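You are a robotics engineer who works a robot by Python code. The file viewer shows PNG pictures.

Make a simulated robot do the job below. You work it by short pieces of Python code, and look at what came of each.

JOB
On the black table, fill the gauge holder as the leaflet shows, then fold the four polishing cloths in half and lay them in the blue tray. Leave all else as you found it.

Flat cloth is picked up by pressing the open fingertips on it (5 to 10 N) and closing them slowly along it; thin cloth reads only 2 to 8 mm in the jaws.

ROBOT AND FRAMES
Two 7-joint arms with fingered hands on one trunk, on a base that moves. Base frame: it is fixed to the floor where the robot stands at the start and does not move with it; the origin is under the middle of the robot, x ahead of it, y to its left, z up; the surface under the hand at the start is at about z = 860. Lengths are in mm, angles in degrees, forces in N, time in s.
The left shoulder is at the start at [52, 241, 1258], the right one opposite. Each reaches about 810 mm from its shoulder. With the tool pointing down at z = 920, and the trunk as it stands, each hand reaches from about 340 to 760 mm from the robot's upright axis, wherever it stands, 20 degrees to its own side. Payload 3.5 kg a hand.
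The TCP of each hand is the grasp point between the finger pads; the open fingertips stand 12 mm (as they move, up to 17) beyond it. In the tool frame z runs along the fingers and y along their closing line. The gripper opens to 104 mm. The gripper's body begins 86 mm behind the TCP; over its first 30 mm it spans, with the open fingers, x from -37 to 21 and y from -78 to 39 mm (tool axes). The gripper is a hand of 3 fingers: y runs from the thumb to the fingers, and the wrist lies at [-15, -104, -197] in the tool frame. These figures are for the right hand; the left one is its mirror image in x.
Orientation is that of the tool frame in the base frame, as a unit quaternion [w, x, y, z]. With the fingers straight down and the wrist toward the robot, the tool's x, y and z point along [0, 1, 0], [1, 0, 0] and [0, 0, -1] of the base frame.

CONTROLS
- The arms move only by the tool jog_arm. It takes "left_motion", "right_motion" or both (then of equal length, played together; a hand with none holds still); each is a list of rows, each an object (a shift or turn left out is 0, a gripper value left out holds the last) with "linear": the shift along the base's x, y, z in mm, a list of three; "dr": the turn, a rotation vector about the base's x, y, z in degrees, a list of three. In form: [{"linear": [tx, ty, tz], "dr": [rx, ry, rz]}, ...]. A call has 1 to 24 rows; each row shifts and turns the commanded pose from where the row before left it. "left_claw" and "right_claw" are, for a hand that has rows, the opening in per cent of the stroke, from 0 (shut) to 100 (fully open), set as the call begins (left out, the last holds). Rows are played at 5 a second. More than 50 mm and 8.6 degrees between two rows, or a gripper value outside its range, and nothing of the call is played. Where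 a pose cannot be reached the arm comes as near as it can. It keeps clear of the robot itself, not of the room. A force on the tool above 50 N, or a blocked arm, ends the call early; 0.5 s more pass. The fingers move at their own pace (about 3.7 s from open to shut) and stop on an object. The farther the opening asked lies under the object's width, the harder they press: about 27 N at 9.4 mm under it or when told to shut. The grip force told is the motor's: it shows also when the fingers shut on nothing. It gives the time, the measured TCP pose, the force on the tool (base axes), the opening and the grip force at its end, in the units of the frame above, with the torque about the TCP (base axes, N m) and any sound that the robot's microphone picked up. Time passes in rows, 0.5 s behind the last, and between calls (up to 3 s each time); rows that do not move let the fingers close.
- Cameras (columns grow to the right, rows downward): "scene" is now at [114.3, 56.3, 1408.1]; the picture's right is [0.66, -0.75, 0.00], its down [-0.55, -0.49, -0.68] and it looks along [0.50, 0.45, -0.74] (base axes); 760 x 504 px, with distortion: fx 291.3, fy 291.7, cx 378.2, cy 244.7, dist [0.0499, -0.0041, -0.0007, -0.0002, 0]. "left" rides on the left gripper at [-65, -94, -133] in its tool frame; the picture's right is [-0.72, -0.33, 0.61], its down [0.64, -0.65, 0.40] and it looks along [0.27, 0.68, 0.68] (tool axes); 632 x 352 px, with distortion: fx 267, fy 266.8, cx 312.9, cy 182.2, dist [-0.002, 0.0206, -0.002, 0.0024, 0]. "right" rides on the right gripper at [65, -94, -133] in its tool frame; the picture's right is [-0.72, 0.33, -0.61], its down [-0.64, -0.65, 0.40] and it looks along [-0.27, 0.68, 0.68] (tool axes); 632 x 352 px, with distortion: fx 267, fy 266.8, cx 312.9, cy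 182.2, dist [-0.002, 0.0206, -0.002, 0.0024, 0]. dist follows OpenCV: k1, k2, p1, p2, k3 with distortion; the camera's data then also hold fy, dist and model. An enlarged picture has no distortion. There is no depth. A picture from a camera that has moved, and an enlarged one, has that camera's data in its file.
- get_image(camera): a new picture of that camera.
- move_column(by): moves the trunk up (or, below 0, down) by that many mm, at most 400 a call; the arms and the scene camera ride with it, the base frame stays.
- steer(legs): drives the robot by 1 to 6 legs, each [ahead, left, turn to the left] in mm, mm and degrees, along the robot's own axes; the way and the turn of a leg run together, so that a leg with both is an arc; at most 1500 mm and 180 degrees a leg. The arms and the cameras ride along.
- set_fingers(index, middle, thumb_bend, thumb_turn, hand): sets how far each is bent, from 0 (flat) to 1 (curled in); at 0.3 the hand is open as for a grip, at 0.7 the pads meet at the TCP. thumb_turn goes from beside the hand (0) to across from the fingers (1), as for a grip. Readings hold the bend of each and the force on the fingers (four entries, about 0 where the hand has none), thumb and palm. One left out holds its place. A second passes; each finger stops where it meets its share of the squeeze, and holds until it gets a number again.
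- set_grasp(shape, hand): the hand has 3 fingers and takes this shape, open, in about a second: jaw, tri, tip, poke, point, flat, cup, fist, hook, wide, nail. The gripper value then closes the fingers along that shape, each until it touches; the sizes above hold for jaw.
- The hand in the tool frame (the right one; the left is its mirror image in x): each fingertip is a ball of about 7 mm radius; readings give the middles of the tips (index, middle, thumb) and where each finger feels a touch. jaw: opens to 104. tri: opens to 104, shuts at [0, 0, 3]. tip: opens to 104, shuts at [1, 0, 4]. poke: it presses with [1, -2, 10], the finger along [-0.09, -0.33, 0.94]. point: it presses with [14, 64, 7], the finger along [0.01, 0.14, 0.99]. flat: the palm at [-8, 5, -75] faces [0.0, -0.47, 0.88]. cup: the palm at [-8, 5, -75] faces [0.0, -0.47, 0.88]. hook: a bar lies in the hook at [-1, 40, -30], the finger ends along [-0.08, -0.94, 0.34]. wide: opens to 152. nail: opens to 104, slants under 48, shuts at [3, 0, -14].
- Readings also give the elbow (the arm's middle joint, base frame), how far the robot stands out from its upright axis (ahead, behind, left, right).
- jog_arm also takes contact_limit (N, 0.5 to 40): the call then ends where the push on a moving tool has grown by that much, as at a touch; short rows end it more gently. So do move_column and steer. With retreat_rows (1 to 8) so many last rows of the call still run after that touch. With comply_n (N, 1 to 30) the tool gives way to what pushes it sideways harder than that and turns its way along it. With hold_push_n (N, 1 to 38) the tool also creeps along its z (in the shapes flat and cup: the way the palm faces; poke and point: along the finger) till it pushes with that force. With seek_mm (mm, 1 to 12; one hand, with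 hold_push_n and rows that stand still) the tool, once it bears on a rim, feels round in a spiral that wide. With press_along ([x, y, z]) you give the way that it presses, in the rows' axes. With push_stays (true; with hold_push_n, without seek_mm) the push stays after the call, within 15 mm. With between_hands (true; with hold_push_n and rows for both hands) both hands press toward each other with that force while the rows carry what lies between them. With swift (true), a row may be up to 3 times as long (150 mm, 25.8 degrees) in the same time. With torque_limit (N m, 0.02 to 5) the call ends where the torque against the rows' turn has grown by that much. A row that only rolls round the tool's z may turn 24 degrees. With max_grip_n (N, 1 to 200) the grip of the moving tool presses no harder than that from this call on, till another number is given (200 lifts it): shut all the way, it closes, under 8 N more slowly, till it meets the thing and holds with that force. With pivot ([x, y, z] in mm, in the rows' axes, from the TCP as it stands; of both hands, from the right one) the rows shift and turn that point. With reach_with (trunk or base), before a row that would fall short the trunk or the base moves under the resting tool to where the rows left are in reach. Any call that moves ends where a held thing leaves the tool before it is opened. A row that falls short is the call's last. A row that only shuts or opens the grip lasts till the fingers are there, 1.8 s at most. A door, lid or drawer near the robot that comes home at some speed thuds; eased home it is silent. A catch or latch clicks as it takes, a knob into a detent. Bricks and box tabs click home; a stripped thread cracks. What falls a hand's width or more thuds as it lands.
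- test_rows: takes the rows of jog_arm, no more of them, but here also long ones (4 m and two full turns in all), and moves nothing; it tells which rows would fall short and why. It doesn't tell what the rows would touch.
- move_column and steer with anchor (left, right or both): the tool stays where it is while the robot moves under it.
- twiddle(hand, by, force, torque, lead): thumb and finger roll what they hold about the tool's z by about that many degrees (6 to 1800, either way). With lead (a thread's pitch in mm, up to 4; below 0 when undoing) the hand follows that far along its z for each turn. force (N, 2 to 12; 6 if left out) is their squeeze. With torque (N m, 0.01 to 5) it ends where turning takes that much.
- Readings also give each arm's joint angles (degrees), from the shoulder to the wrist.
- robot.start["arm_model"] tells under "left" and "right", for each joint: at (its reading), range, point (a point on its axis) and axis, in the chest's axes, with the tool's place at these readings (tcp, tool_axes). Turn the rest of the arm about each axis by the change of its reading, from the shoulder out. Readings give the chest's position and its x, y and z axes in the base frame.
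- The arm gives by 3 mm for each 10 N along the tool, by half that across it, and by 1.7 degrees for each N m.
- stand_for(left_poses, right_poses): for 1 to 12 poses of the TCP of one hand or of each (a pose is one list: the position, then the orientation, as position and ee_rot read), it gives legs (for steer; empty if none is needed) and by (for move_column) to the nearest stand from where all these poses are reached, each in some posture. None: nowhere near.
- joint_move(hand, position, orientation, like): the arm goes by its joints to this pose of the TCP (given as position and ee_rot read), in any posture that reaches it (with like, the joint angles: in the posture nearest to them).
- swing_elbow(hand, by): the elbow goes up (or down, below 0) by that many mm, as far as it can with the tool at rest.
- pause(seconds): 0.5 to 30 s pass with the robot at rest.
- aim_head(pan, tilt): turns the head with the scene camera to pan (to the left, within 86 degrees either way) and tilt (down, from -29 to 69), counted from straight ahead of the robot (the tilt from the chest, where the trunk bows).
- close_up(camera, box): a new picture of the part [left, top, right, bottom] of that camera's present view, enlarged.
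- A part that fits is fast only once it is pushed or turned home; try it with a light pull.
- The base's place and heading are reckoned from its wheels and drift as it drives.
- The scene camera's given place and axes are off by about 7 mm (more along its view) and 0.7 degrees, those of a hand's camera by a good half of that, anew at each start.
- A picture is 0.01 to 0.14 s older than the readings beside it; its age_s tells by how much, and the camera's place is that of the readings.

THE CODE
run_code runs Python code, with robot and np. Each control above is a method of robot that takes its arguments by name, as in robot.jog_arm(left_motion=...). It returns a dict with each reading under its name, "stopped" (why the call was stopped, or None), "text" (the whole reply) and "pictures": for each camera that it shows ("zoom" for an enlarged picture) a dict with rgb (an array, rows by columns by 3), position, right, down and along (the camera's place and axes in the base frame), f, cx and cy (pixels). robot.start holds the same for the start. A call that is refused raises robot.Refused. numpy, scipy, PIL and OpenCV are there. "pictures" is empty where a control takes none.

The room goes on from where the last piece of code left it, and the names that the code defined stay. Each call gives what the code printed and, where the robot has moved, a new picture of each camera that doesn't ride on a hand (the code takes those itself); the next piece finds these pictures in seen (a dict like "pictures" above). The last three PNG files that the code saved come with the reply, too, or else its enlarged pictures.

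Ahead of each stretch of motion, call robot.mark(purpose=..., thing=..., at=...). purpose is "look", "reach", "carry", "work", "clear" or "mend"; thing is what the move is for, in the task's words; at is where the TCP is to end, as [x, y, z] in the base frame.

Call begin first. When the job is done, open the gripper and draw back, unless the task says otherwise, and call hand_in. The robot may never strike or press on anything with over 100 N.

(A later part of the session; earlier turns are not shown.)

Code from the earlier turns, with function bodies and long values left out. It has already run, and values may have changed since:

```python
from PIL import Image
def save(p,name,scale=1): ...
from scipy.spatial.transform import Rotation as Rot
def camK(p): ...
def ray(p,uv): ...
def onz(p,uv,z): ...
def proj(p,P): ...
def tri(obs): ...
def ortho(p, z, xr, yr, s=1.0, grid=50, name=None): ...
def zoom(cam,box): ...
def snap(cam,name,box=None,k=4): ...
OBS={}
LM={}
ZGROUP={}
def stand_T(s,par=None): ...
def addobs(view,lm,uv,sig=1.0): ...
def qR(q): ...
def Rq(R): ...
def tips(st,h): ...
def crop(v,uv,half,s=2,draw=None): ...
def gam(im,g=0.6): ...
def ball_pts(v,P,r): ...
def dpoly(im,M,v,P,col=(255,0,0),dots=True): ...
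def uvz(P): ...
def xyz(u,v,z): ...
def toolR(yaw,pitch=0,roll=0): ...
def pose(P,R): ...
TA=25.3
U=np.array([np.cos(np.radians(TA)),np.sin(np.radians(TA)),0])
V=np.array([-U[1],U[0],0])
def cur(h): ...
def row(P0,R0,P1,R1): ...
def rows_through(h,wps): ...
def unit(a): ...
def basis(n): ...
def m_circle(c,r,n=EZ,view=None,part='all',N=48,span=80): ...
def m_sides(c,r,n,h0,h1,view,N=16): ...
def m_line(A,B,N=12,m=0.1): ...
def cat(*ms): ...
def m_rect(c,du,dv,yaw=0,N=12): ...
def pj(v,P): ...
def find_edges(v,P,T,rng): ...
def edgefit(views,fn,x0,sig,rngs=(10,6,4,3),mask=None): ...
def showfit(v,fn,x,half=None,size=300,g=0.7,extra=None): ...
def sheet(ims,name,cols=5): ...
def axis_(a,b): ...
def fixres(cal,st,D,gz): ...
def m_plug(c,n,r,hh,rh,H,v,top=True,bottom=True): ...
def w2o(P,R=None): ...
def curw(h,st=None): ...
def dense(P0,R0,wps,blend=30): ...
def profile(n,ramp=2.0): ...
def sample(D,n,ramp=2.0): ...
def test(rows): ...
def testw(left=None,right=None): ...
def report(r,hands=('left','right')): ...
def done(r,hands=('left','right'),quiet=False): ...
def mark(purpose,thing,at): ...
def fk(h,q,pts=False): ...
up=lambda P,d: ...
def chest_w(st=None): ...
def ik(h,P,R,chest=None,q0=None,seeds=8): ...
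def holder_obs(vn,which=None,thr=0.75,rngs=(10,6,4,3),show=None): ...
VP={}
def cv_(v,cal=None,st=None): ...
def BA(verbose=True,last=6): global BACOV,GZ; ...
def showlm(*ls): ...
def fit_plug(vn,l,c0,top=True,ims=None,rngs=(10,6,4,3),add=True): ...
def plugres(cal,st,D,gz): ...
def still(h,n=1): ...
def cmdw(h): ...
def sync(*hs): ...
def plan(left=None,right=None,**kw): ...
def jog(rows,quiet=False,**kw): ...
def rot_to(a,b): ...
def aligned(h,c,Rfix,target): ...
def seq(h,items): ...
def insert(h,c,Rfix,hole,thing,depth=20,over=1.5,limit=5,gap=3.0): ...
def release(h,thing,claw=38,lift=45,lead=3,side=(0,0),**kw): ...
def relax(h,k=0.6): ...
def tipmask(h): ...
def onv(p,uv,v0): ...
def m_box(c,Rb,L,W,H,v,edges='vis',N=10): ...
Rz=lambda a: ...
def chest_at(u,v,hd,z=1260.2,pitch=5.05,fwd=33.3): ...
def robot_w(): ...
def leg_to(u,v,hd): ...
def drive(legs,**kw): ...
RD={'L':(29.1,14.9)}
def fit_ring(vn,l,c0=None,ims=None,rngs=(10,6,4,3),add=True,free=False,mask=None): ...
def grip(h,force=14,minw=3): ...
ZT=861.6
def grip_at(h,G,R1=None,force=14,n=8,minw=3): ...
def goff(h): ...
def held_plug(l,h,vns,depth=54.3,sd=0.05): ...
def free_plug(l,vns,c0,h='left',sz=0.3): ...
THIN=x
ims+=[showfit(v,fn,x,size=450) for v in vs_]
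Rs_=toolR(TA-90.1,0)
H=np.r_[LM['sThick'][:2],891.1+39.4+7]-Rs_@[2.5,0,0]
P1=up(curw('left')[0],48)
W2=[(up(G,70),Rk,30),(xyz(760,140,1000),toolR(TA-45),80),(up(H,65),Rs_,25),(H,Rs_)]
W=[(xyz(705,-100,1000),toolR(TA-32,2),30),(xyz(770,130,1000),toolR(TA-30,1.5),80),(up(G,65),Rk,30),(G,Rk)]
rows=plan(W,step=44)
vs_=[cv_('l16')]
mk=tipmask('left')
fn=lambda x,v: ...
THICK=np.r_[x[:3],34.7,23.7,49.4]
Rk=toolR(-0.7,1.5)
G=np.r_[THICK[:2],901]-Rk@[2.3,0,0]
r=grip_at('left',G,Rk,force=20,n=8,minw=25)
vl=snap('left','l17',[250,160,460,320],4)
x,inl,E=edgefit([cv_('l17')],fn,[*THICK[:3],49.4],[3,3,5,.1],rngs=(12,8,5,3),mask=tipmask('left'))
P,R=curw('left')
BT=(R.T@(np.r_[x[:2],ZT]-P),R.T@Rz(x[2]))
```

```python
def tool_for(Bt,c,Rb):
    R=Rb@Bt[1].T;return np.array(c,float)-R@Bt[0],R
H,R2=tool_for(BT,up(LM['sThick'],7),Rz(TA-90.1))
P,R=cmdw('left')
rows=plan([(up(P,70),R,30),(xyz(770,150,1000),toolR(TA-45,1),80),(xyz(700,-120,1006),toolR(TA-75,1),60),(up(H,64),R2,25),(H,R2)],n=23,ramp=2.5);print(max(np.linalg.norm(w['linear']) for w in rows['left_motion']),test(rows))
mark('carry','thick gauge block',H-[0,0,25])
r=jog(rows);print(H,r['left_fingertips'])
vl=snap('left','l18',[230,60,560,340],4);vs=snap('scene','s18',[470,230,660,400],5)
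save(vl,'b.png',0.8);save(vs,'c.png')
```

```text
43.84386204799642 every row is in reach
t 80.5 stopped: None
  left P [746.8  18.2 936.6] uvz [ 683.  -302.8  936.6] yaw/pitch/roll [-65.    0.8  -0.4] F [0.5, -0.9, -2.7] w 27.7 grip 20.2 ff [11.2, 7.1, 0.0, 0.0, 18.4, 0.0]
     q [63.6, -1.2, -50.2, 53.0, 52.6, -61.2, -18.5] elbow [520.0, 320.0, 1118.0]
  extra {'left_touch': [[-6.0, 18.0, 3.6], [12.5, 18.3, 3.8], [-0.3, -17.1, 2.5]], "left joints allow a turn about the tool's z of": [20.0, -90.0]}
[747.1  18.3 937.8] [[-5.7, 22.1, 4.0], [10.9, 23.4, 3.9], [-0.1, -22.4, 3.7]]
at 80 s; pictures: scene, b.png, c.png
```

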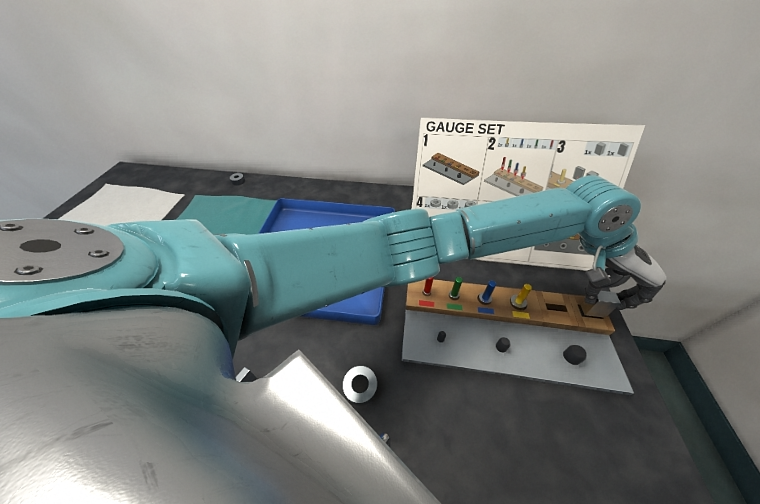

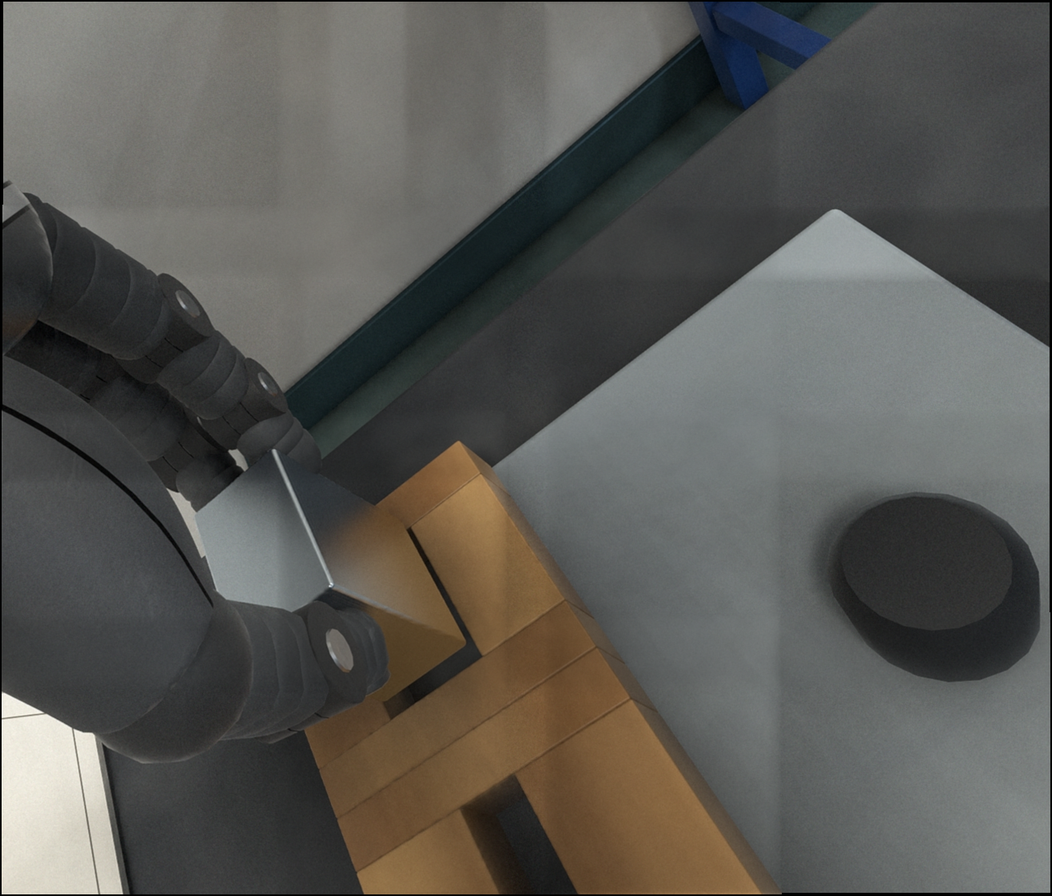

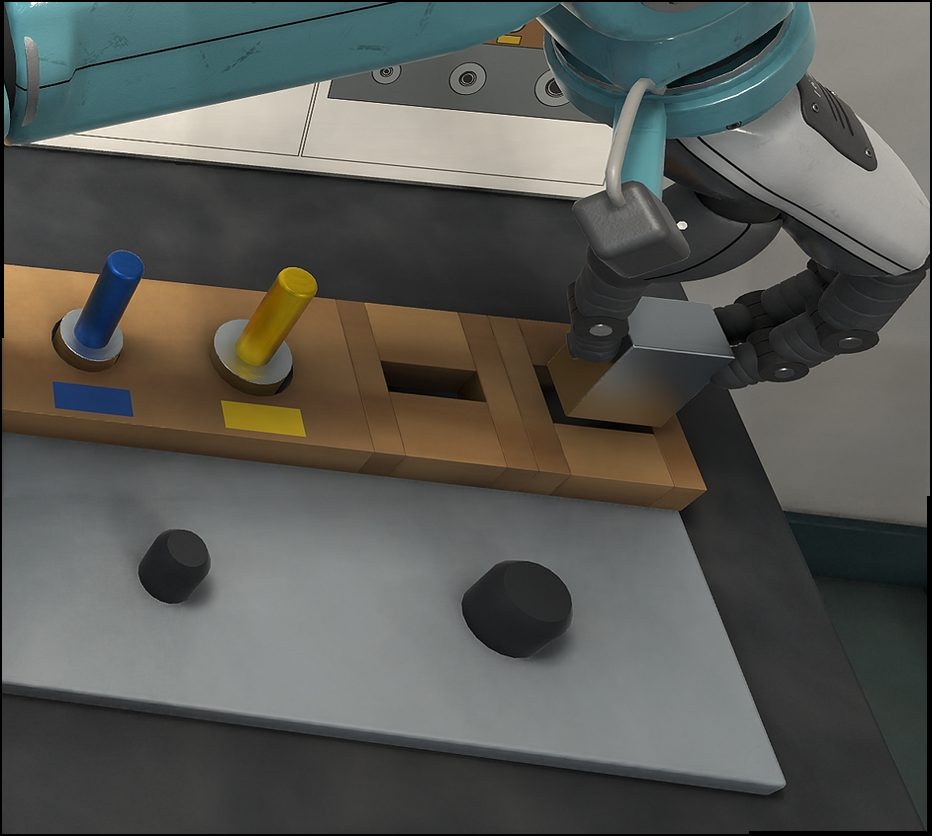

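```python
print(holder_obs('s18',['lB','lY','sThin']))
zw=GZ['wood'];HY=-0.1
def hold_pt(l,du,dv,x=(0,0,0)): return np.r_[LM[l][:2]+x[:2],zw]+Rz(HY+x[2])@(U*du+V*dv)
v=cv_('l18')
def fn(x,v):
    h=lambda du,dv:hold_pt('sThick',du,dv,np.r_[x,0])
    return cat(m_line(h(-13,-18.5),h(-13,18.5),16),m_line(h(-13,18.5),h(13,18.5),12),m_line(h(-35,-30),h(-35,60),12),m_line(h(-35,-30),h(-8,-30),8),m_line(h(-7,41.5),h(7,41.5),6),m_line(h(-7,41.5),h(-7,58),6))
xo,inl,E=edgefit([v],fn,[0,0],[3,3],rngs=(8,5,3));print(xo,inl);ims=[showfit(v,fn,xo,size=600)]
addobs('l18','sThick',pj(v,hold_pt('sThick',0,0,np.r_[xo,0])),0.7);BA(last=2)
def held_block(vns,Bt,dims,target,tyaw,sd=0.3):
    P,R=curw('left');vs_=[cv_(n) for n in vns];mk=tipmask('left');best=None
    c0=P+R@Bt[0];Rb0=R@Bt[1]
    def geo(x):
        Rb=Rot.from_rotvec(np.radians(x[3:])).as_matrix()@Rb0;h=Bt[0][2]-4
        return c0+Rb0[:,2]*h+x[:3]-Rb[:,2]*h,Rb
    fn=lambda x,v:m_box(*geo(x),*dims,v,'keep',N=14)
    for rx in(-1.5,0,1.5):
        for ry in(-1.5,0,1.5):
            x,inl,E=edgefit(vs_,fn,[0,0,0,rx,ry,0],[1,1,sd,2,2,2],rngs=(7,5,3,3),mask=mk)
            if best is None or inl>best[1]: best=(x,inl)
    x,inl=best;c,Rb=geo(x);Rfix=Rz(tyaw)@Rb.T
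    print(x.round(2).tolist(),round(inl,2),'to slot uvz',uvz(target-c).round(2).tolist(),'turn needed uvz',uvz(np.degrees(Rot.from_matrix(Rfix).as_rotvec())).round(2).tolist())
    return c,Rfix,[showfit(v,fn,x,size=600,extra=m_rect(target,dims[1]+2.3,dims[0]+2.3,HY)[0]) for v in vs_]
held_block(['l18'],BT,(34.7,23.7,49.2),LM['sThick'],TA-90.1)
c,Rfix,im2=held_block(['l18','s18'],BT,(34.7,23.7,49.2),LM['sThick'],TA-90.1)
sheet(ims+im2,'a.png')
```

```text
{'lB': ([0.1, 0.0], 1.0), 'lY': ([0.1, 0.0], 1.0), 'sThin': ([0.0, 0.0], 1.0)}
[1. 1.] 0.5333333333333333
scene [-5.7, 0.15, 3.21, -0.5, -0.58, -0.1] +- [0.78, 0.77, 0.61, 0.06, 0.06, 0.04]
left [-0.9, 1.48, 2.58, -0.1, -0.2, -0.05] +- [0.42, 0.4, 0.58, 0.07, 0.07, 0.05]
right [1.03, -2.61, 7.87, -0.35, 0.27, 0.36] +- [0.59, 0.54, 0.71, 0.07, 0.08, 0.07]
stand 1 [-2.97, -0.2, -0.07] +- [0.28, 0.41, 0.04]
{'head': 885.5, 'wood': 890.6}
l18 1 rms px 0.30 max 0.30 sThick vp [0.26, -0.34, 0.05, 0.01, 0.01, -0.01]
s18 3 rms px 0.03 max 0.04 sThin vp [-0.01, -0.02, 0.01, 0.0, -0.0, -0.0]
[1.42, -1.38, -2.01, 0.01, 0.78, -0.09] 0.68 to slot uvz [1.13, 1.07, -4.29] turn needed uvz [-0.55, -1.05, 0.35]
[0.54, -0.77, -0.52, -0.24, 0.37, 0.06] 0.65 to slot uvz [1.51, 0.38, -5.77] turn needed uvz [-0.15, -0.78, 0.2]
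at 80 s; pictures: a.png
```

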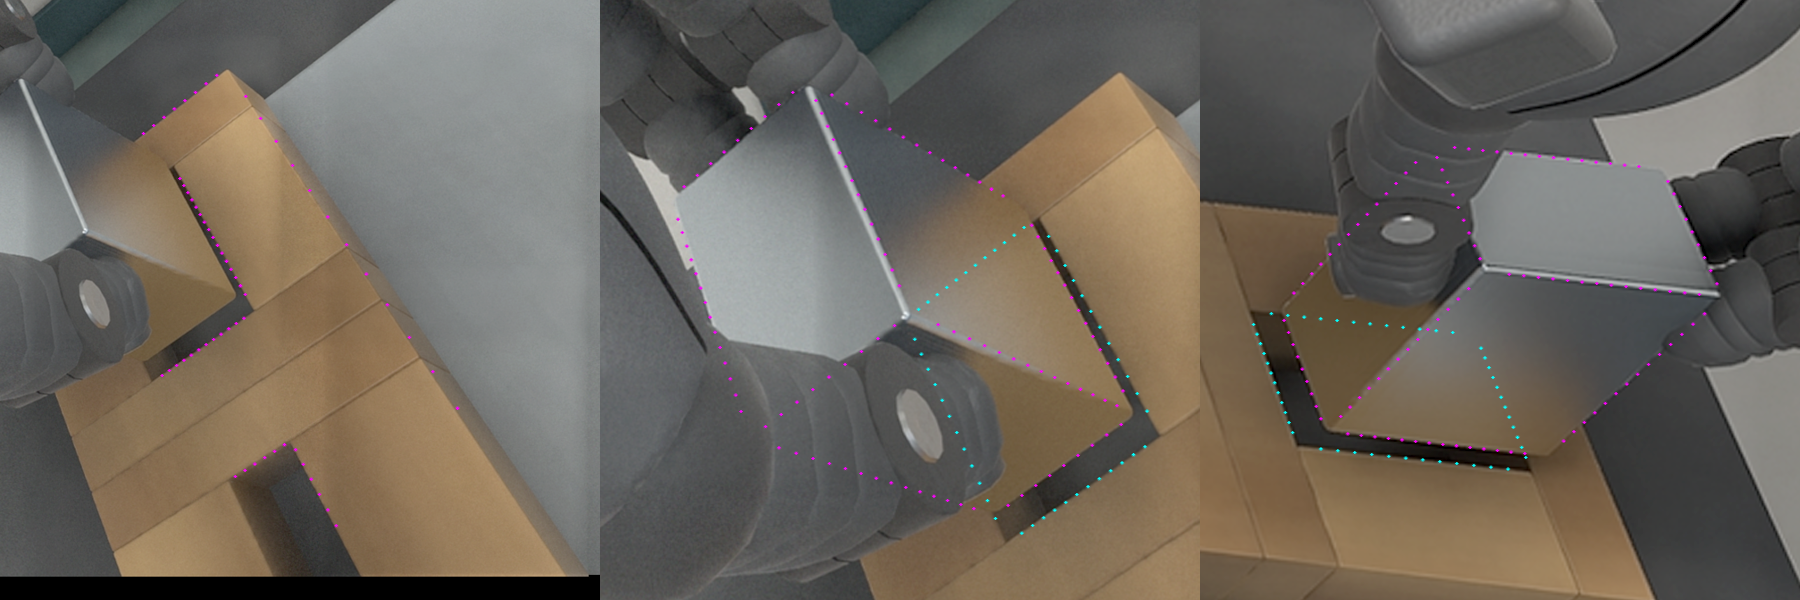

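```python
OBS.pop(('l18','sThick'));VP.pop('l18');BA(False);zw=GZ['wood'];v=cv_('l18');best=None
for a in(-1,0,1):
    for b in(-1,0,1):
        xo,inl,E=edgefit([v],fn,[a,b],[3,3],rngs=(4,3,3))
        if best is None or inl>best[1]: best=(xo,inl)
xo,inl=best;print(xo.round(2).tolist(),inl);ims=[showfit(v,fn,xo,size=600)]
addobs('l18','sThick',pj(v,hold_pt('sThick',0,0,np.r_[xo,0])),0.7);BA(last=2)
c,Rfix,im2=held_block(['l18','s18'],BT,(34.7,23.7,49.2),LM['sThick'],TA-90.1)
sheet(ims+im2,'a.png')
```

```text
[0.96, 0.99] 0.5833333333333334
scene [-5.71, 0.15, 3.21, -0.5, -0.58, -0.1] +- [0.78, 0.77, 0.61, 0.06, 0.06, 0.04]
left [-0.9, 1.48, 2.57, -0.1, -0.2, -0.05] +- [0.42, 0.4, 0.58, 0.07, 0.07, 0.05]
right [1.03, -2.61, 7.86, -0.35, 0.27, 0.36] +- [0.59, 0.54, 0.71, 0.07, 0.08, 0.07]
stand 1 [-2.97, -0.2, -0.07] +- [0.28, 0.41, 0.04]
{'head': 885.5, 'wood': 890.6}
l18 1 rms px 0.30 max 0.30 sThick vp [0.26, -0.34, 0.05, 0.01, 0.01, -0.01]
s18 3 rms px 0.03 max 0.04 sThin vp [-0.01, -0.02, 0.01, 0.0, -0.0, -0.0]
[0.64, -0.79, -0.68, -0.25, 0.4, 0.02] 0.64 to slot uvz [1.43, 0.46, -5.61] turn needed uvz [-0.15, -0.82, 0.25]
at 80 s; pictures: a.png
```

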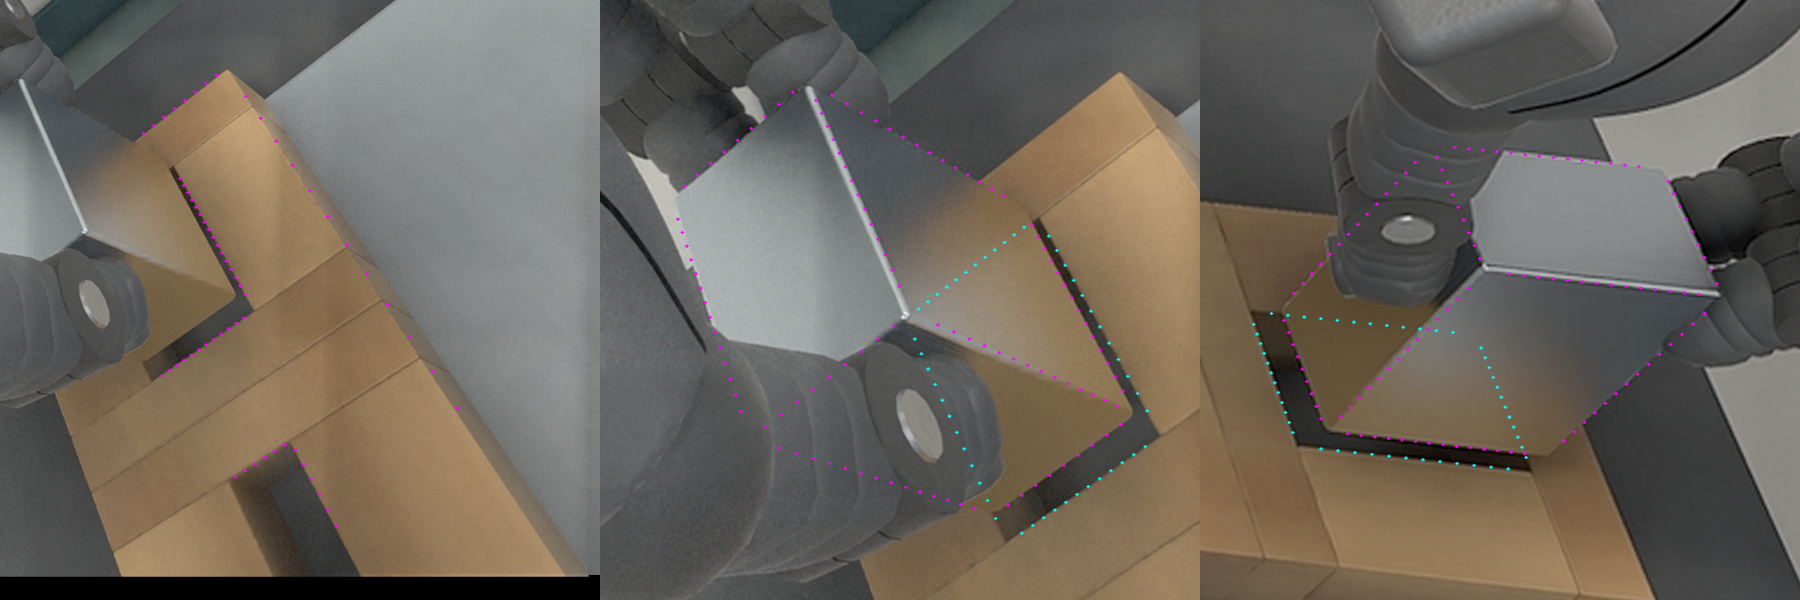

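```python
v=cv_('l18');zw=GZ['wood']
im,M=crop(v,pj(v,hold_pt('sThick',-15,10)),220,2.5);im=gam(im,0.7)
dpoly(im,M,v,fn(np.zeros(2),v)[0],(0,255,255));Image.fromarray(im).save('a.png')
```

```text
at 80 s; pictures: a.png
```

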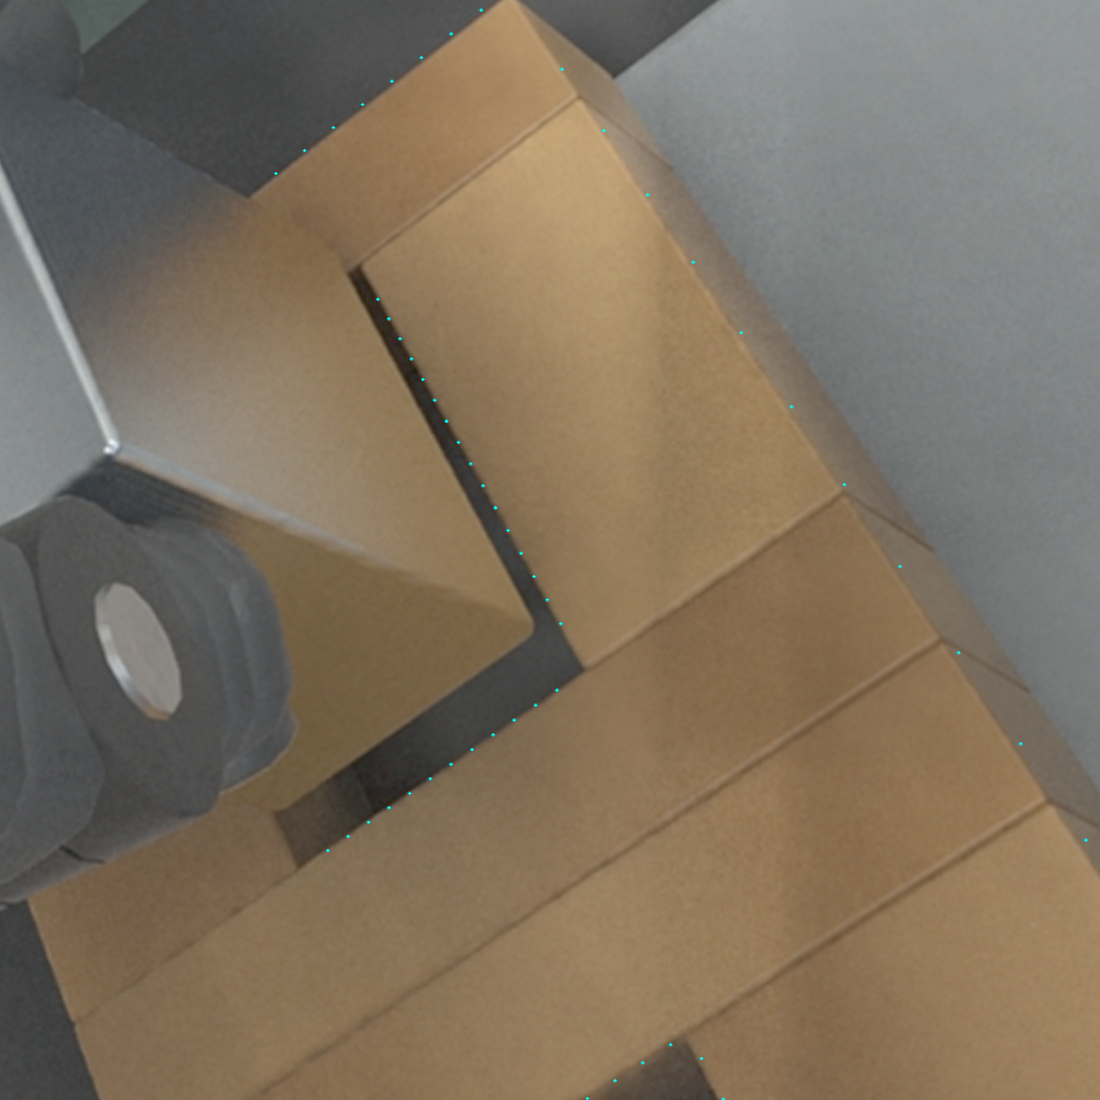

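```python
r=insert('left',c,Rfix,LM['sThick'],'thick gauge block',depth=18,over=2)
a=zoom('left',[250,160,460,300]);b=zoom('scene',[530,265,660,350])
```

```text
expected end z 912.9498522500625
t 82.8 stopped: None
  left P [747.7  19.2 913.6] uvz [ 684.2 -302.2  913.6] yaw/pitch/roll [-64.4   0.9   0.4] F [-0.2, -0.2, 0.2] w 27.7 grip 20.2 ff [11.5, 7.1, 0.0, 0.0, 18.9, 0.0]
     q [62.0, -1.8, -50.7, 50.4, 51.5, -58.0, -19.9] elbow [515.0, 317.0, 1111.0]
  extra {'left_touch': [[-6.5, 16.8, 4.2], [11.7, 18.3, 4.3], [-0.5, -16.7, 3.2]], "left joints allow a turn about the tool's z of": [20.0, -90.0]}
at 83 s; pictures: scene, 452_zoom.png, 453_zoom.png
```

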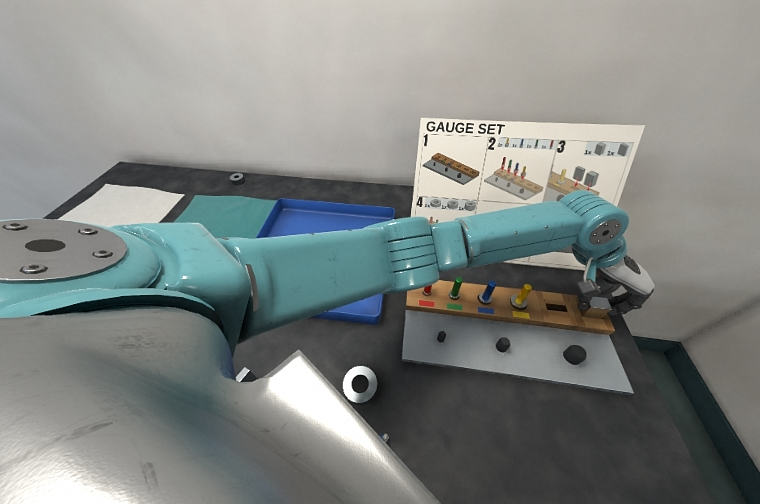

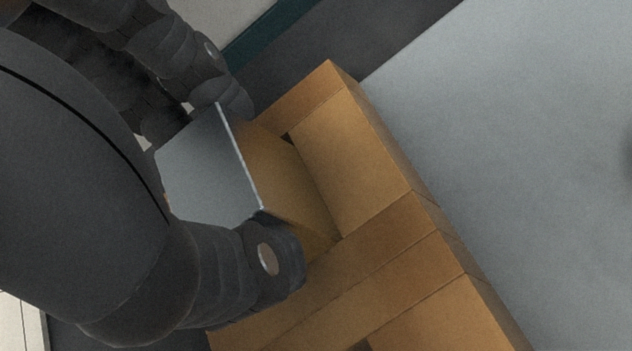

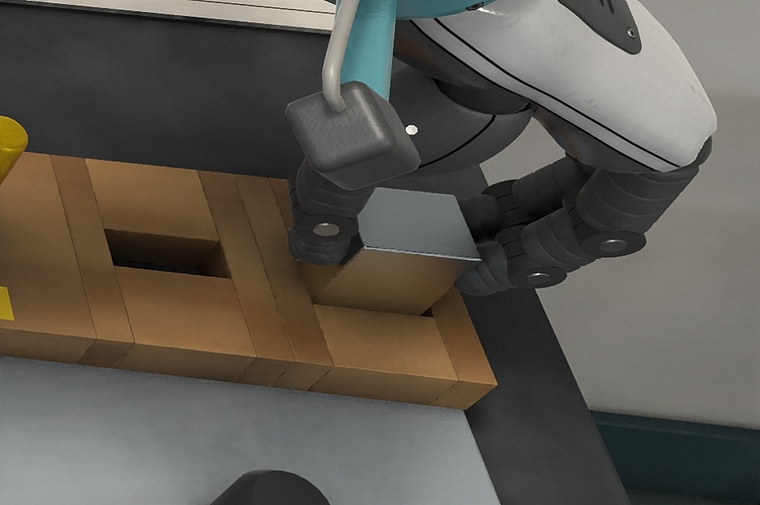

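```python
v=cv_('l1')
for q in((1148,361),(1012,143),(1036,497)): print(uvz(onz(v,np.array(q)/.75,0)))
print('base rim',uvz(onz(v,np.array((1272,560))/.75,60)))
print('wall corner',uvz(onz(cv_('r1'),np.array((548,323))/.6,0)))
b=robot.get_image(camera='right')['pictures']['right'];save(b,'a.png',2)
b=robot.get_image(camera='left')['pictures']['left'];save(b,'b.png',2)
T=[('thin',xyz(478,308,901),68),('thin up',xyz(478,308,960),68),('slot',xyz(686,-242,945),0),('rL',xyz(502,117,875),-40),('rL up',xyz(502,117,940),-40),('pegL',xyz(599,-252,915),-60),('rM',xyz(463,392,875),10),('pegM',xyz(600,-132,915),-60)]
for st in((40,-60,-25),(70,-100,-20),(90,-130,-15),(20,-30,-25)):
    ch=chest_at(*st);print(st,[(nm,)+tuple(float(a) for a in ik('left',P,toolR(y+TA),ch,seeds=3)[:2]) for nm,P,y in T])
```

```text
[ 189.2 -491.3    0. ]
[  199.9 -1107.7     0. ]
[ 422.2 -323.6    0. ]
base rim [ 190.7 -139.9   60. ]
wall corner [ 1099.7 -1186.4     0. ]
(40, -60, -25) [('thin', 0.0, 13.5), ('thin up', 0.0, 7.4), ('slot', 0.0, 30.3), ('rL', 0.0, 17.1), ('rL up', 0.0, 9.3), ('pegL', 0.0, 45.1), ('rM', 0.0, 27.9), ('pegM', 0.0, 48.6)]
(70, -100, -20) [('thin', 0.0, 13.4), ('thin up', 0.0, 7.2), ('slot', 0.0, 33.4), ('rL', 0.0, 16.4), ('rL up', 0.0, 8.6), ('pegL', 0.0, 46.3), ('rM', 0.0, 31.6), ('pegM', 0.0, 42.7)]
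(90, -130, -15) [('thin', 0.0, 14.9), ('thin up', 0.0, 8.8), ('slot', 0.0, 32.8), ('rL', 0.0, 17.6), ('rL up', 0.0, 9.9), ('pegL', 0.0, 45.4), ('rM', 0.0, 35.3), ('pegM', 0.0, 40.6)]
(20, -30, -25) [('thin', 0.0, 15.7), ('thin up', 0.0, 9.7), ('slot', 0.0, 14.9), ('rL', 0.0, 19.8), ('rL up', 0.0, 12.2), ('pegL', 0.0, 37.8), ('rM', 0.0, 25.4), ('pegM', 0.0, 57.7)]
at 83 s; pictures: a.png, b.png
```

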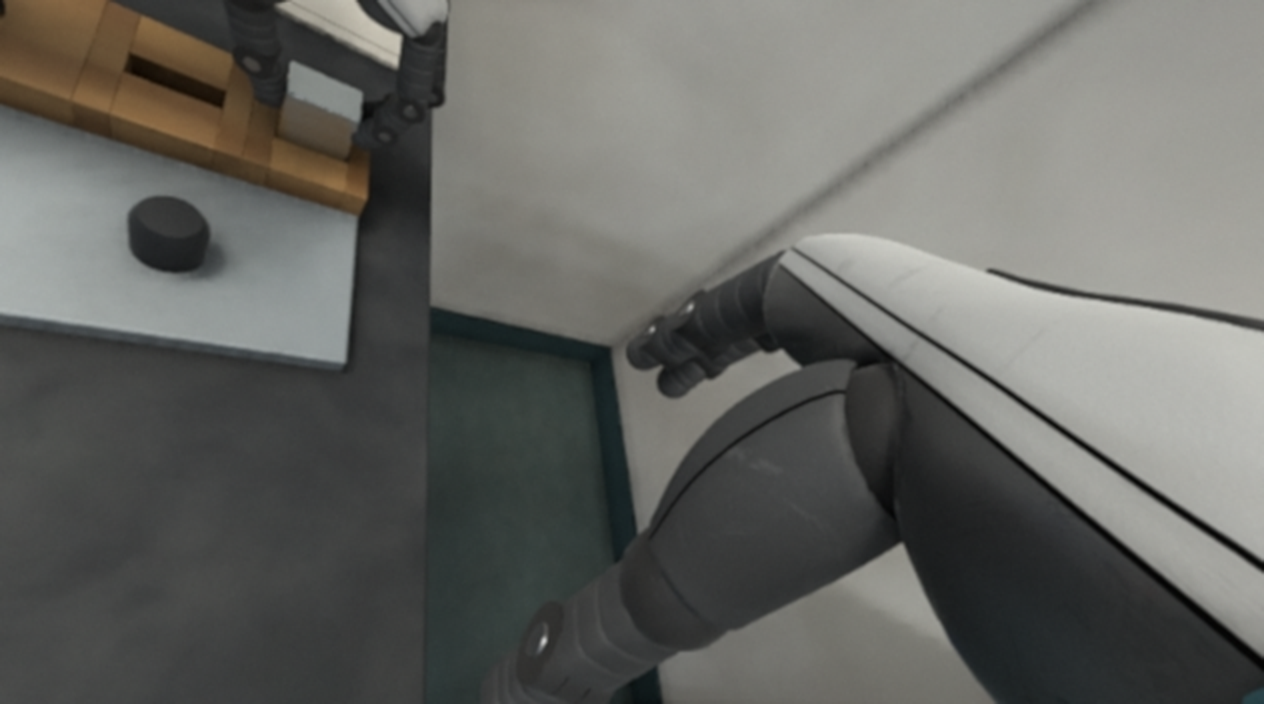

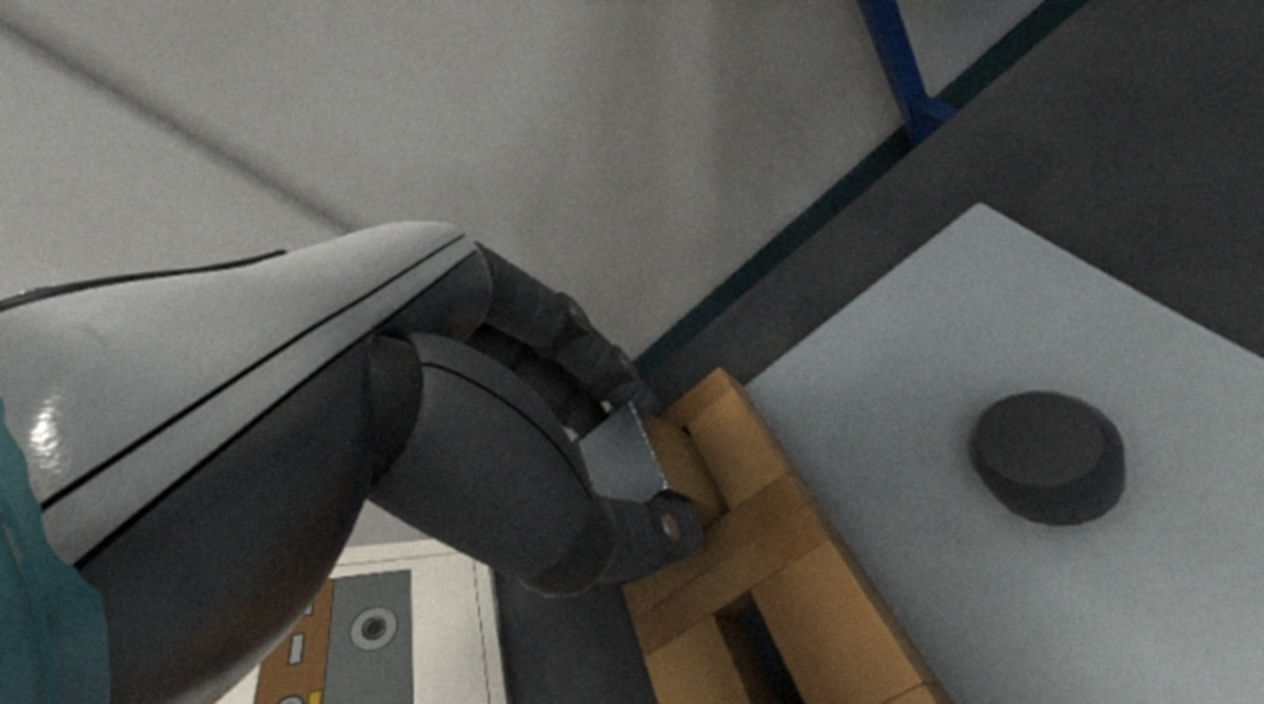

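```python
r=release('left','thick gauge block',claw=52,lift=75)
mark('reach','thin gauge block',np.r_[THIN[:2],901])
r=drive([leg_to(25,-45,-24)])
vs=snap('scene','s19',[200,110,640,360],5);save(vs,'a.png',0.65)
```

```text
t 85.9 stopped: None
  left P [747.6  19.3 988.5] uvz [ 684.2 -302.1  988.5] yaw/pitch/roll [-64.4   0.9   0.4] F [-0.3, -0.1, -0.5] w 52.9 grip 0.1 ff [0.0, 0.0, 0.0, 0.0, 0.0, 0.0]
     q [66.9, 0.0, -48.8, 58.9, 51.6, -67.7, -13.8] elbow [529.0, 325.0, 1134.0]
  extra {"left joints allow a turn about the tool's z of": [30.0, -90.0]}
t 87.9 stopped: None
  left P [636.  -62.9 988.3] uvz [ 548.2 -328.7  988.3] yaw/pitch/roll [-53.7   0.8   0.3] F [-0.4, -0.4, 0.4] w 52.9 grip 0.0 ff [0.0, 0.0, 0.0, 0.0, 0.0, 0.0]
     q [66.9, -0.1, -48.8, 58.8, 51.7, -67.7, -13.9] elbow [365.0, 196.0, 1134.0]
  right P [ 485.6 -260.6 1030.4] uvz [ 327.6 -443.1 1030.4] yaw/pitch/roll [ 1.4 -0.   0. ] F [-0.1, 0.1, -0.4] w 103.7 grip 0.0 ff [0.0, 0.0, 0.1, 0.0, 0.0, 0.0]
     q [87.5, 65.0, -88.7, 132.7, 48.8, -75.3, 73.0] elbow [260.0, -527.0, 1240.0]
robot uv [ 23.6 -44.2   0. ] heading -23.9 chest [75.3, -29.9, 1261.0]
at 88 s; pictures: scene, a.png
```

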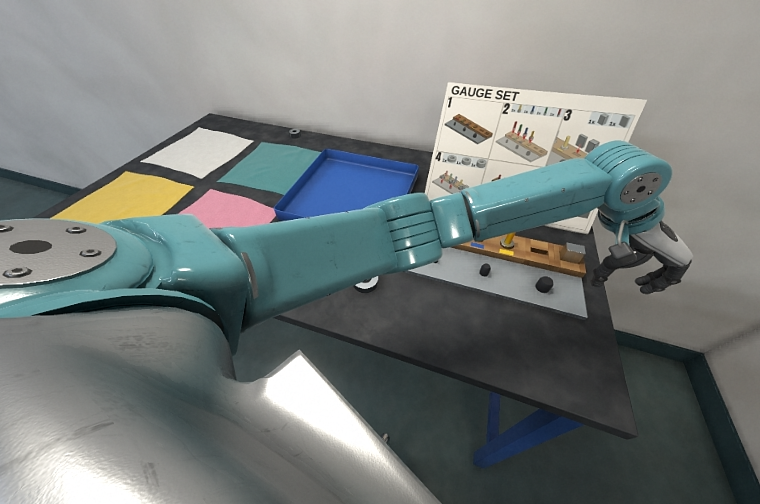

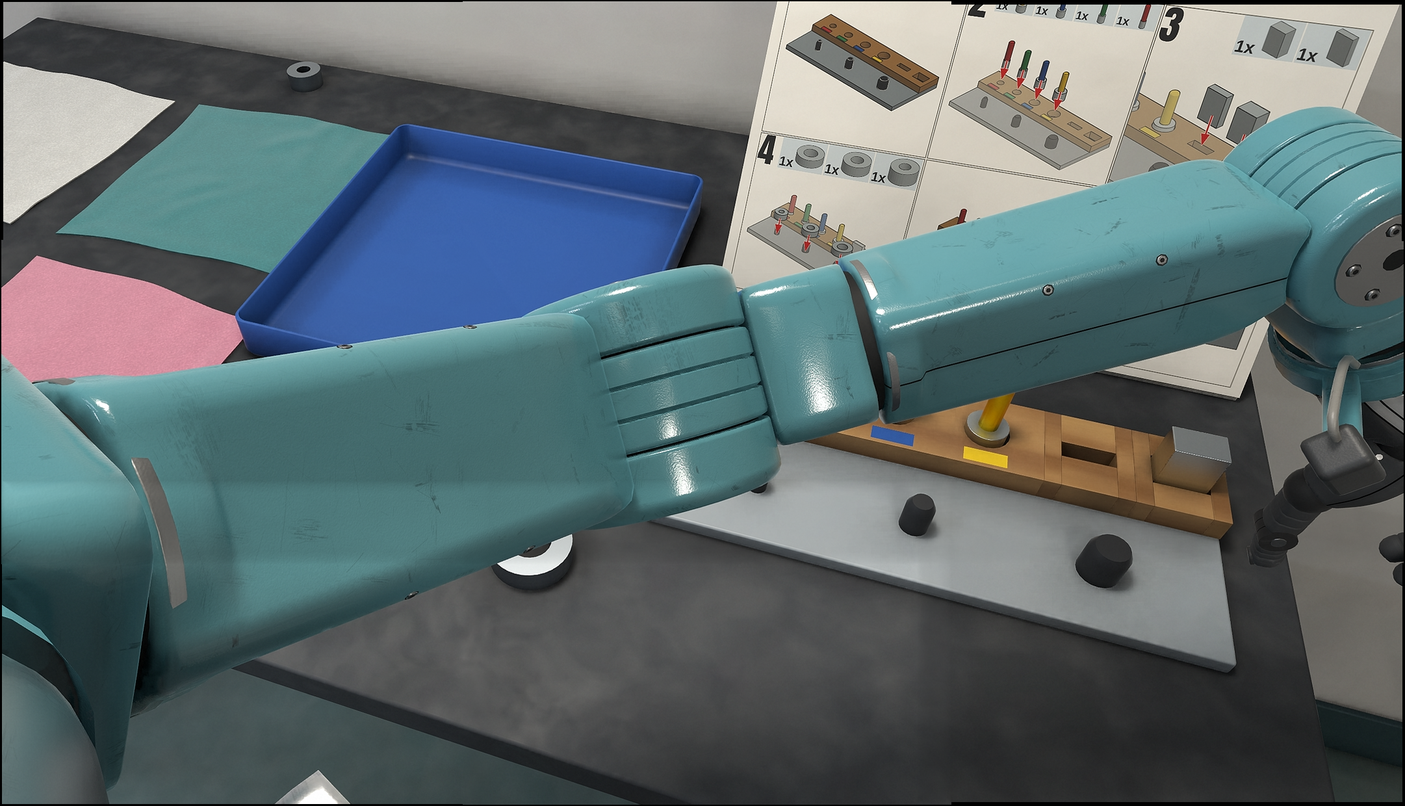

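```python
for l,q in dict(lB=(892,436),lY=(985.5,457),fBR=(1241,396)).items(): addobs('s19',l,np.array(q)/.65,2)
RD['S']=(20,8);RD['M']=(24,11);ims=[]
c=xyz(1046.7,592.1,878.5);LM['ringS']=c;ZGROUP['ringS']='ring';ZGROUP['ringL']='ring'
for vn in('s1b','s15'): fit_ring(vn,'S',ims=ims,free=True,rngs=(6,4,3))
addobs('s19','ringS',np.array((304,69))/.65,1.5)
BA(False);print(holder_obs('s19',['lB','lY','sThin']));fit_ring('s19','S',ims=ims,free=True,rngs=(5,4,3))
c=onz(cv_('s0'),np.array((396,483))/.5,878.5);LM['ringM']=c;ZGROUP['ringM']='ring';fit_ring('s0','M',ims=ims,free=True)
BA(last=1);showlm('ringS','ringM','ringL');sheet(ims,'a.png')
Rn=toolR(THIN[2]+90,1.5);G=np.r_[THIN[:2],901]-Rn@[2.0,0,0]
W=[(xyz(560,-100,1000),toolR(TA-35,1),100),(xyz(540,180,975),toolR(TA+35,1.5),100),(up(G,50),Rn,25),(G,Rn)]
rows=plan(W,n=24);print(max(np.linalg.norm(w['dr']) for w in rows['left_motion']),max(np.linalg.norm(w['linear']) for w in rows['left_motion']),test(rows))
```

```text
s1b ringS [692.36, 979.58, 18.93, 7.54] 1.0
s15 ringS [691.62, 978.34, 18.95, 7.73] 1.0
{'lB': ([0.4, 0.3], 1.0), 'lY': ([0.5, 0.3], 1.0), 'sThin': ([0.4, 0.3], 1.0)}
s19 ringS [691.4, 980.02, 18.91, 7.6] 1.0
s0 ringM [257.12, 554.49, 23.93, 10.81] 1.0
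scene [-5.7, -0.02, 3.19, -0.52, -0.58, -0.09] +- [0.76, 0.73, 0.58, 0.06, 0.05, 0.04]
left [-0.91, 1.52, 2.59, -0.1, -0.19, -0.04] +- [0.42, 0.4, 0.58, 0.07, 0.07, 0.05]
right [1.02, -2.66, 7.86, -0.36, 0.27, 0.36] +- [0.59, 0.53, 0.71, 0.07, 0.08, 0.07]
stand 1 [-2.98, -0.23, -0.07] +- [0.28, 0.4, 0.04]
stand 2 [-1.33, 1.78, 0.07] +- [0.91, 0.95, 0.08]
{'head': 885.4, 'ring': 878.2, 'wood': 890.6}
s19 5 rms px 0.62 max 1.38 fBR vp [-0.0, 0.04, 0.05, -0.01, -0.0, 0.0]
ringS [692.2 979.5 878.2] [1044.4  589.8  878.2] +- [1.3 1.6 0.8]
ringM [257.2 554.8 878.2] [469.6 391.6 878.2] +- [0.6 0.8 0.8]
ringL [404.6 319.7 878.2] [502.4 116.1 878.2] +- [0.5 0.4 0.8]
6.938203570081703 35.90390082228538 every row is in reach
at 88 s; pictures: scene, a.png
```

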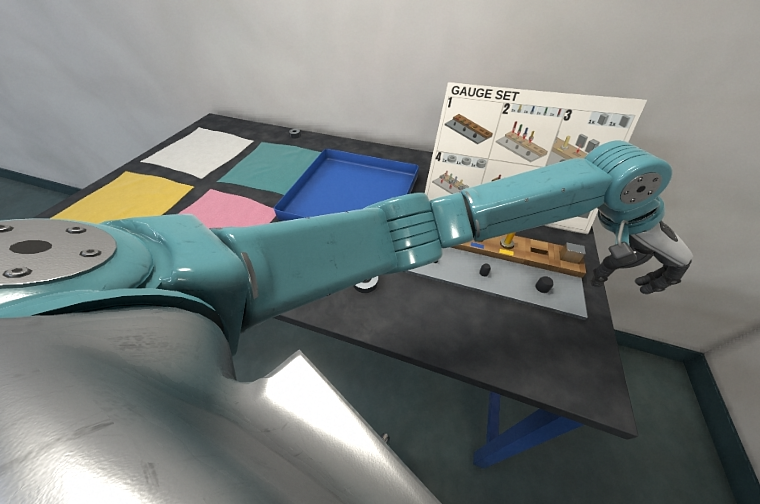

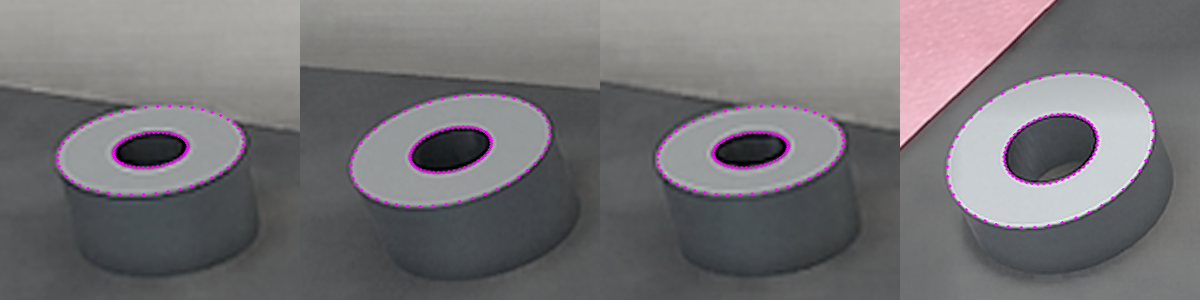

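```python
ZT=860.9;RD.update(S=(18.95,7.75),M=(23.9,10.8),L=(28.95,14.8))
fnb=lambda x,v:m_box(np.r_[x[:2],ZT],Rz(x[2]),34.6,11.6,x[3],v,'keep')
x,inl,E=edgefit([cv_('s0')],fnb,[*THIN[:3],49.4],[3,3,5,.5],rngs=(6,4,3));print(x,inl);THIN=x
Rn=toolR(THIN[2]+90,1.5);G=np.r_[THIN[:2],901]-Rn@[1.5,0,0]
W=[(xyz(560,-100,1000),toolR(TA-35,1),100),(xyz(540,180,975),toolR(TA+35,1.5),100),(up(G,50),Rn,25),(G,Rn)]
rows=plan(W,n=22);print(max(np.linalg.norm(w['dr']) for w in rows['left_motion']),test(rows))
mark('reach','thin gauge block',G)
r=jog(rows,left_claw=38);print(G)
vl=snap('left','l20',[250,160,460,320],4);vs=snap('scene','s20',[220,190,620,330],5)
print(holder_obs('s20',['lR','lG','lB','lY','sThin']));BA(last=1)
x,inl,E=edgefit([cv_('l20')],fnb,[*THIN[:3],49.4],[3,3,5,.3],rngs=(16,10,5,3),mask=tipmask('left'));print('thin',x.round(2).tolist(),inl)
sheet([showfit(cv_(n),fnb,x,size=600) for n in('l20','s20')],'a.png')
P,R=curw('left');print('block in tool',R.T@(np.r_[x[:2],897]-P));save(vl,'b.png')
```

```text
[301.3 482.8   3.1  48.8] 0.9444444444444444
7.614265299295081 every row is in reach
t 92.6 stopped: None
  left P [302.2 483.3 900.9] uvz [479.8 307.8 900.9] yaw/pitch/roll [93.2  1.7 -0. ] F [-0.2, -0.9, 0.7] w 38.3 grip 0.0 ff [0.0, 0.0, 0.0, 0.0, 0.0, 0.1]
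     q [-23.5, 56.4, 10.5, 127.9, 18.0, -108.2, 110.8] elbow [31.0, 464.0, 1103.0]
  extra {"left joints allow a turn about the tool's z of": [290.0, -50.0]}
[302.8 482.9 901. ]
{'lR': ([-2.6, -1.0], 0.73), 'lG': ([-2.5, -1.0], 0.73), 'lB': ([0.6, 0.4], 1.0), 'lY': ([0.6, 0.4], 1.0), 'sThin': ([0.5, 0.3], 1.0)}
scene [-5.73, -0.04, 3.21, -0.52, -0.58, -0.09] +- [0.76, 0.73, 0.58, 0.06, 0.05, 0.04]
left [-0.91, 1.52, 2.6, -0.1, -0.19, -0.04] +- [0.42, 0.4, 0.58, 0.07, 0.07, 0.05]
right [1.01, -2.67, 7.86, -0.36, 0.27, 0.36] +- [0.58, 0.53, 0.71, 0.07, 0.08, 0.07]
stand 1 [-2.98, -0.24, -0.07] +- [0.28, 0.4, 0.04]
stand 2 [-1.54, 1.69, 0.07] +- [0.71, 0.87, 0.07]
{'head': 885.4, 'ring': 878.2, 'wood': 890.6}
s20 3 rms px 0.07 max 0.09 lY vp [0.01, 0.08, -0.0, -0.01, 0.0, 0.0]
thin [301.58, 482.33, 0.89, 48.45] 0.5972222222222222
block in tool [ 0.6 -0.9  3.9]
at 93 s; pictures: scene, a.png, b.png
```

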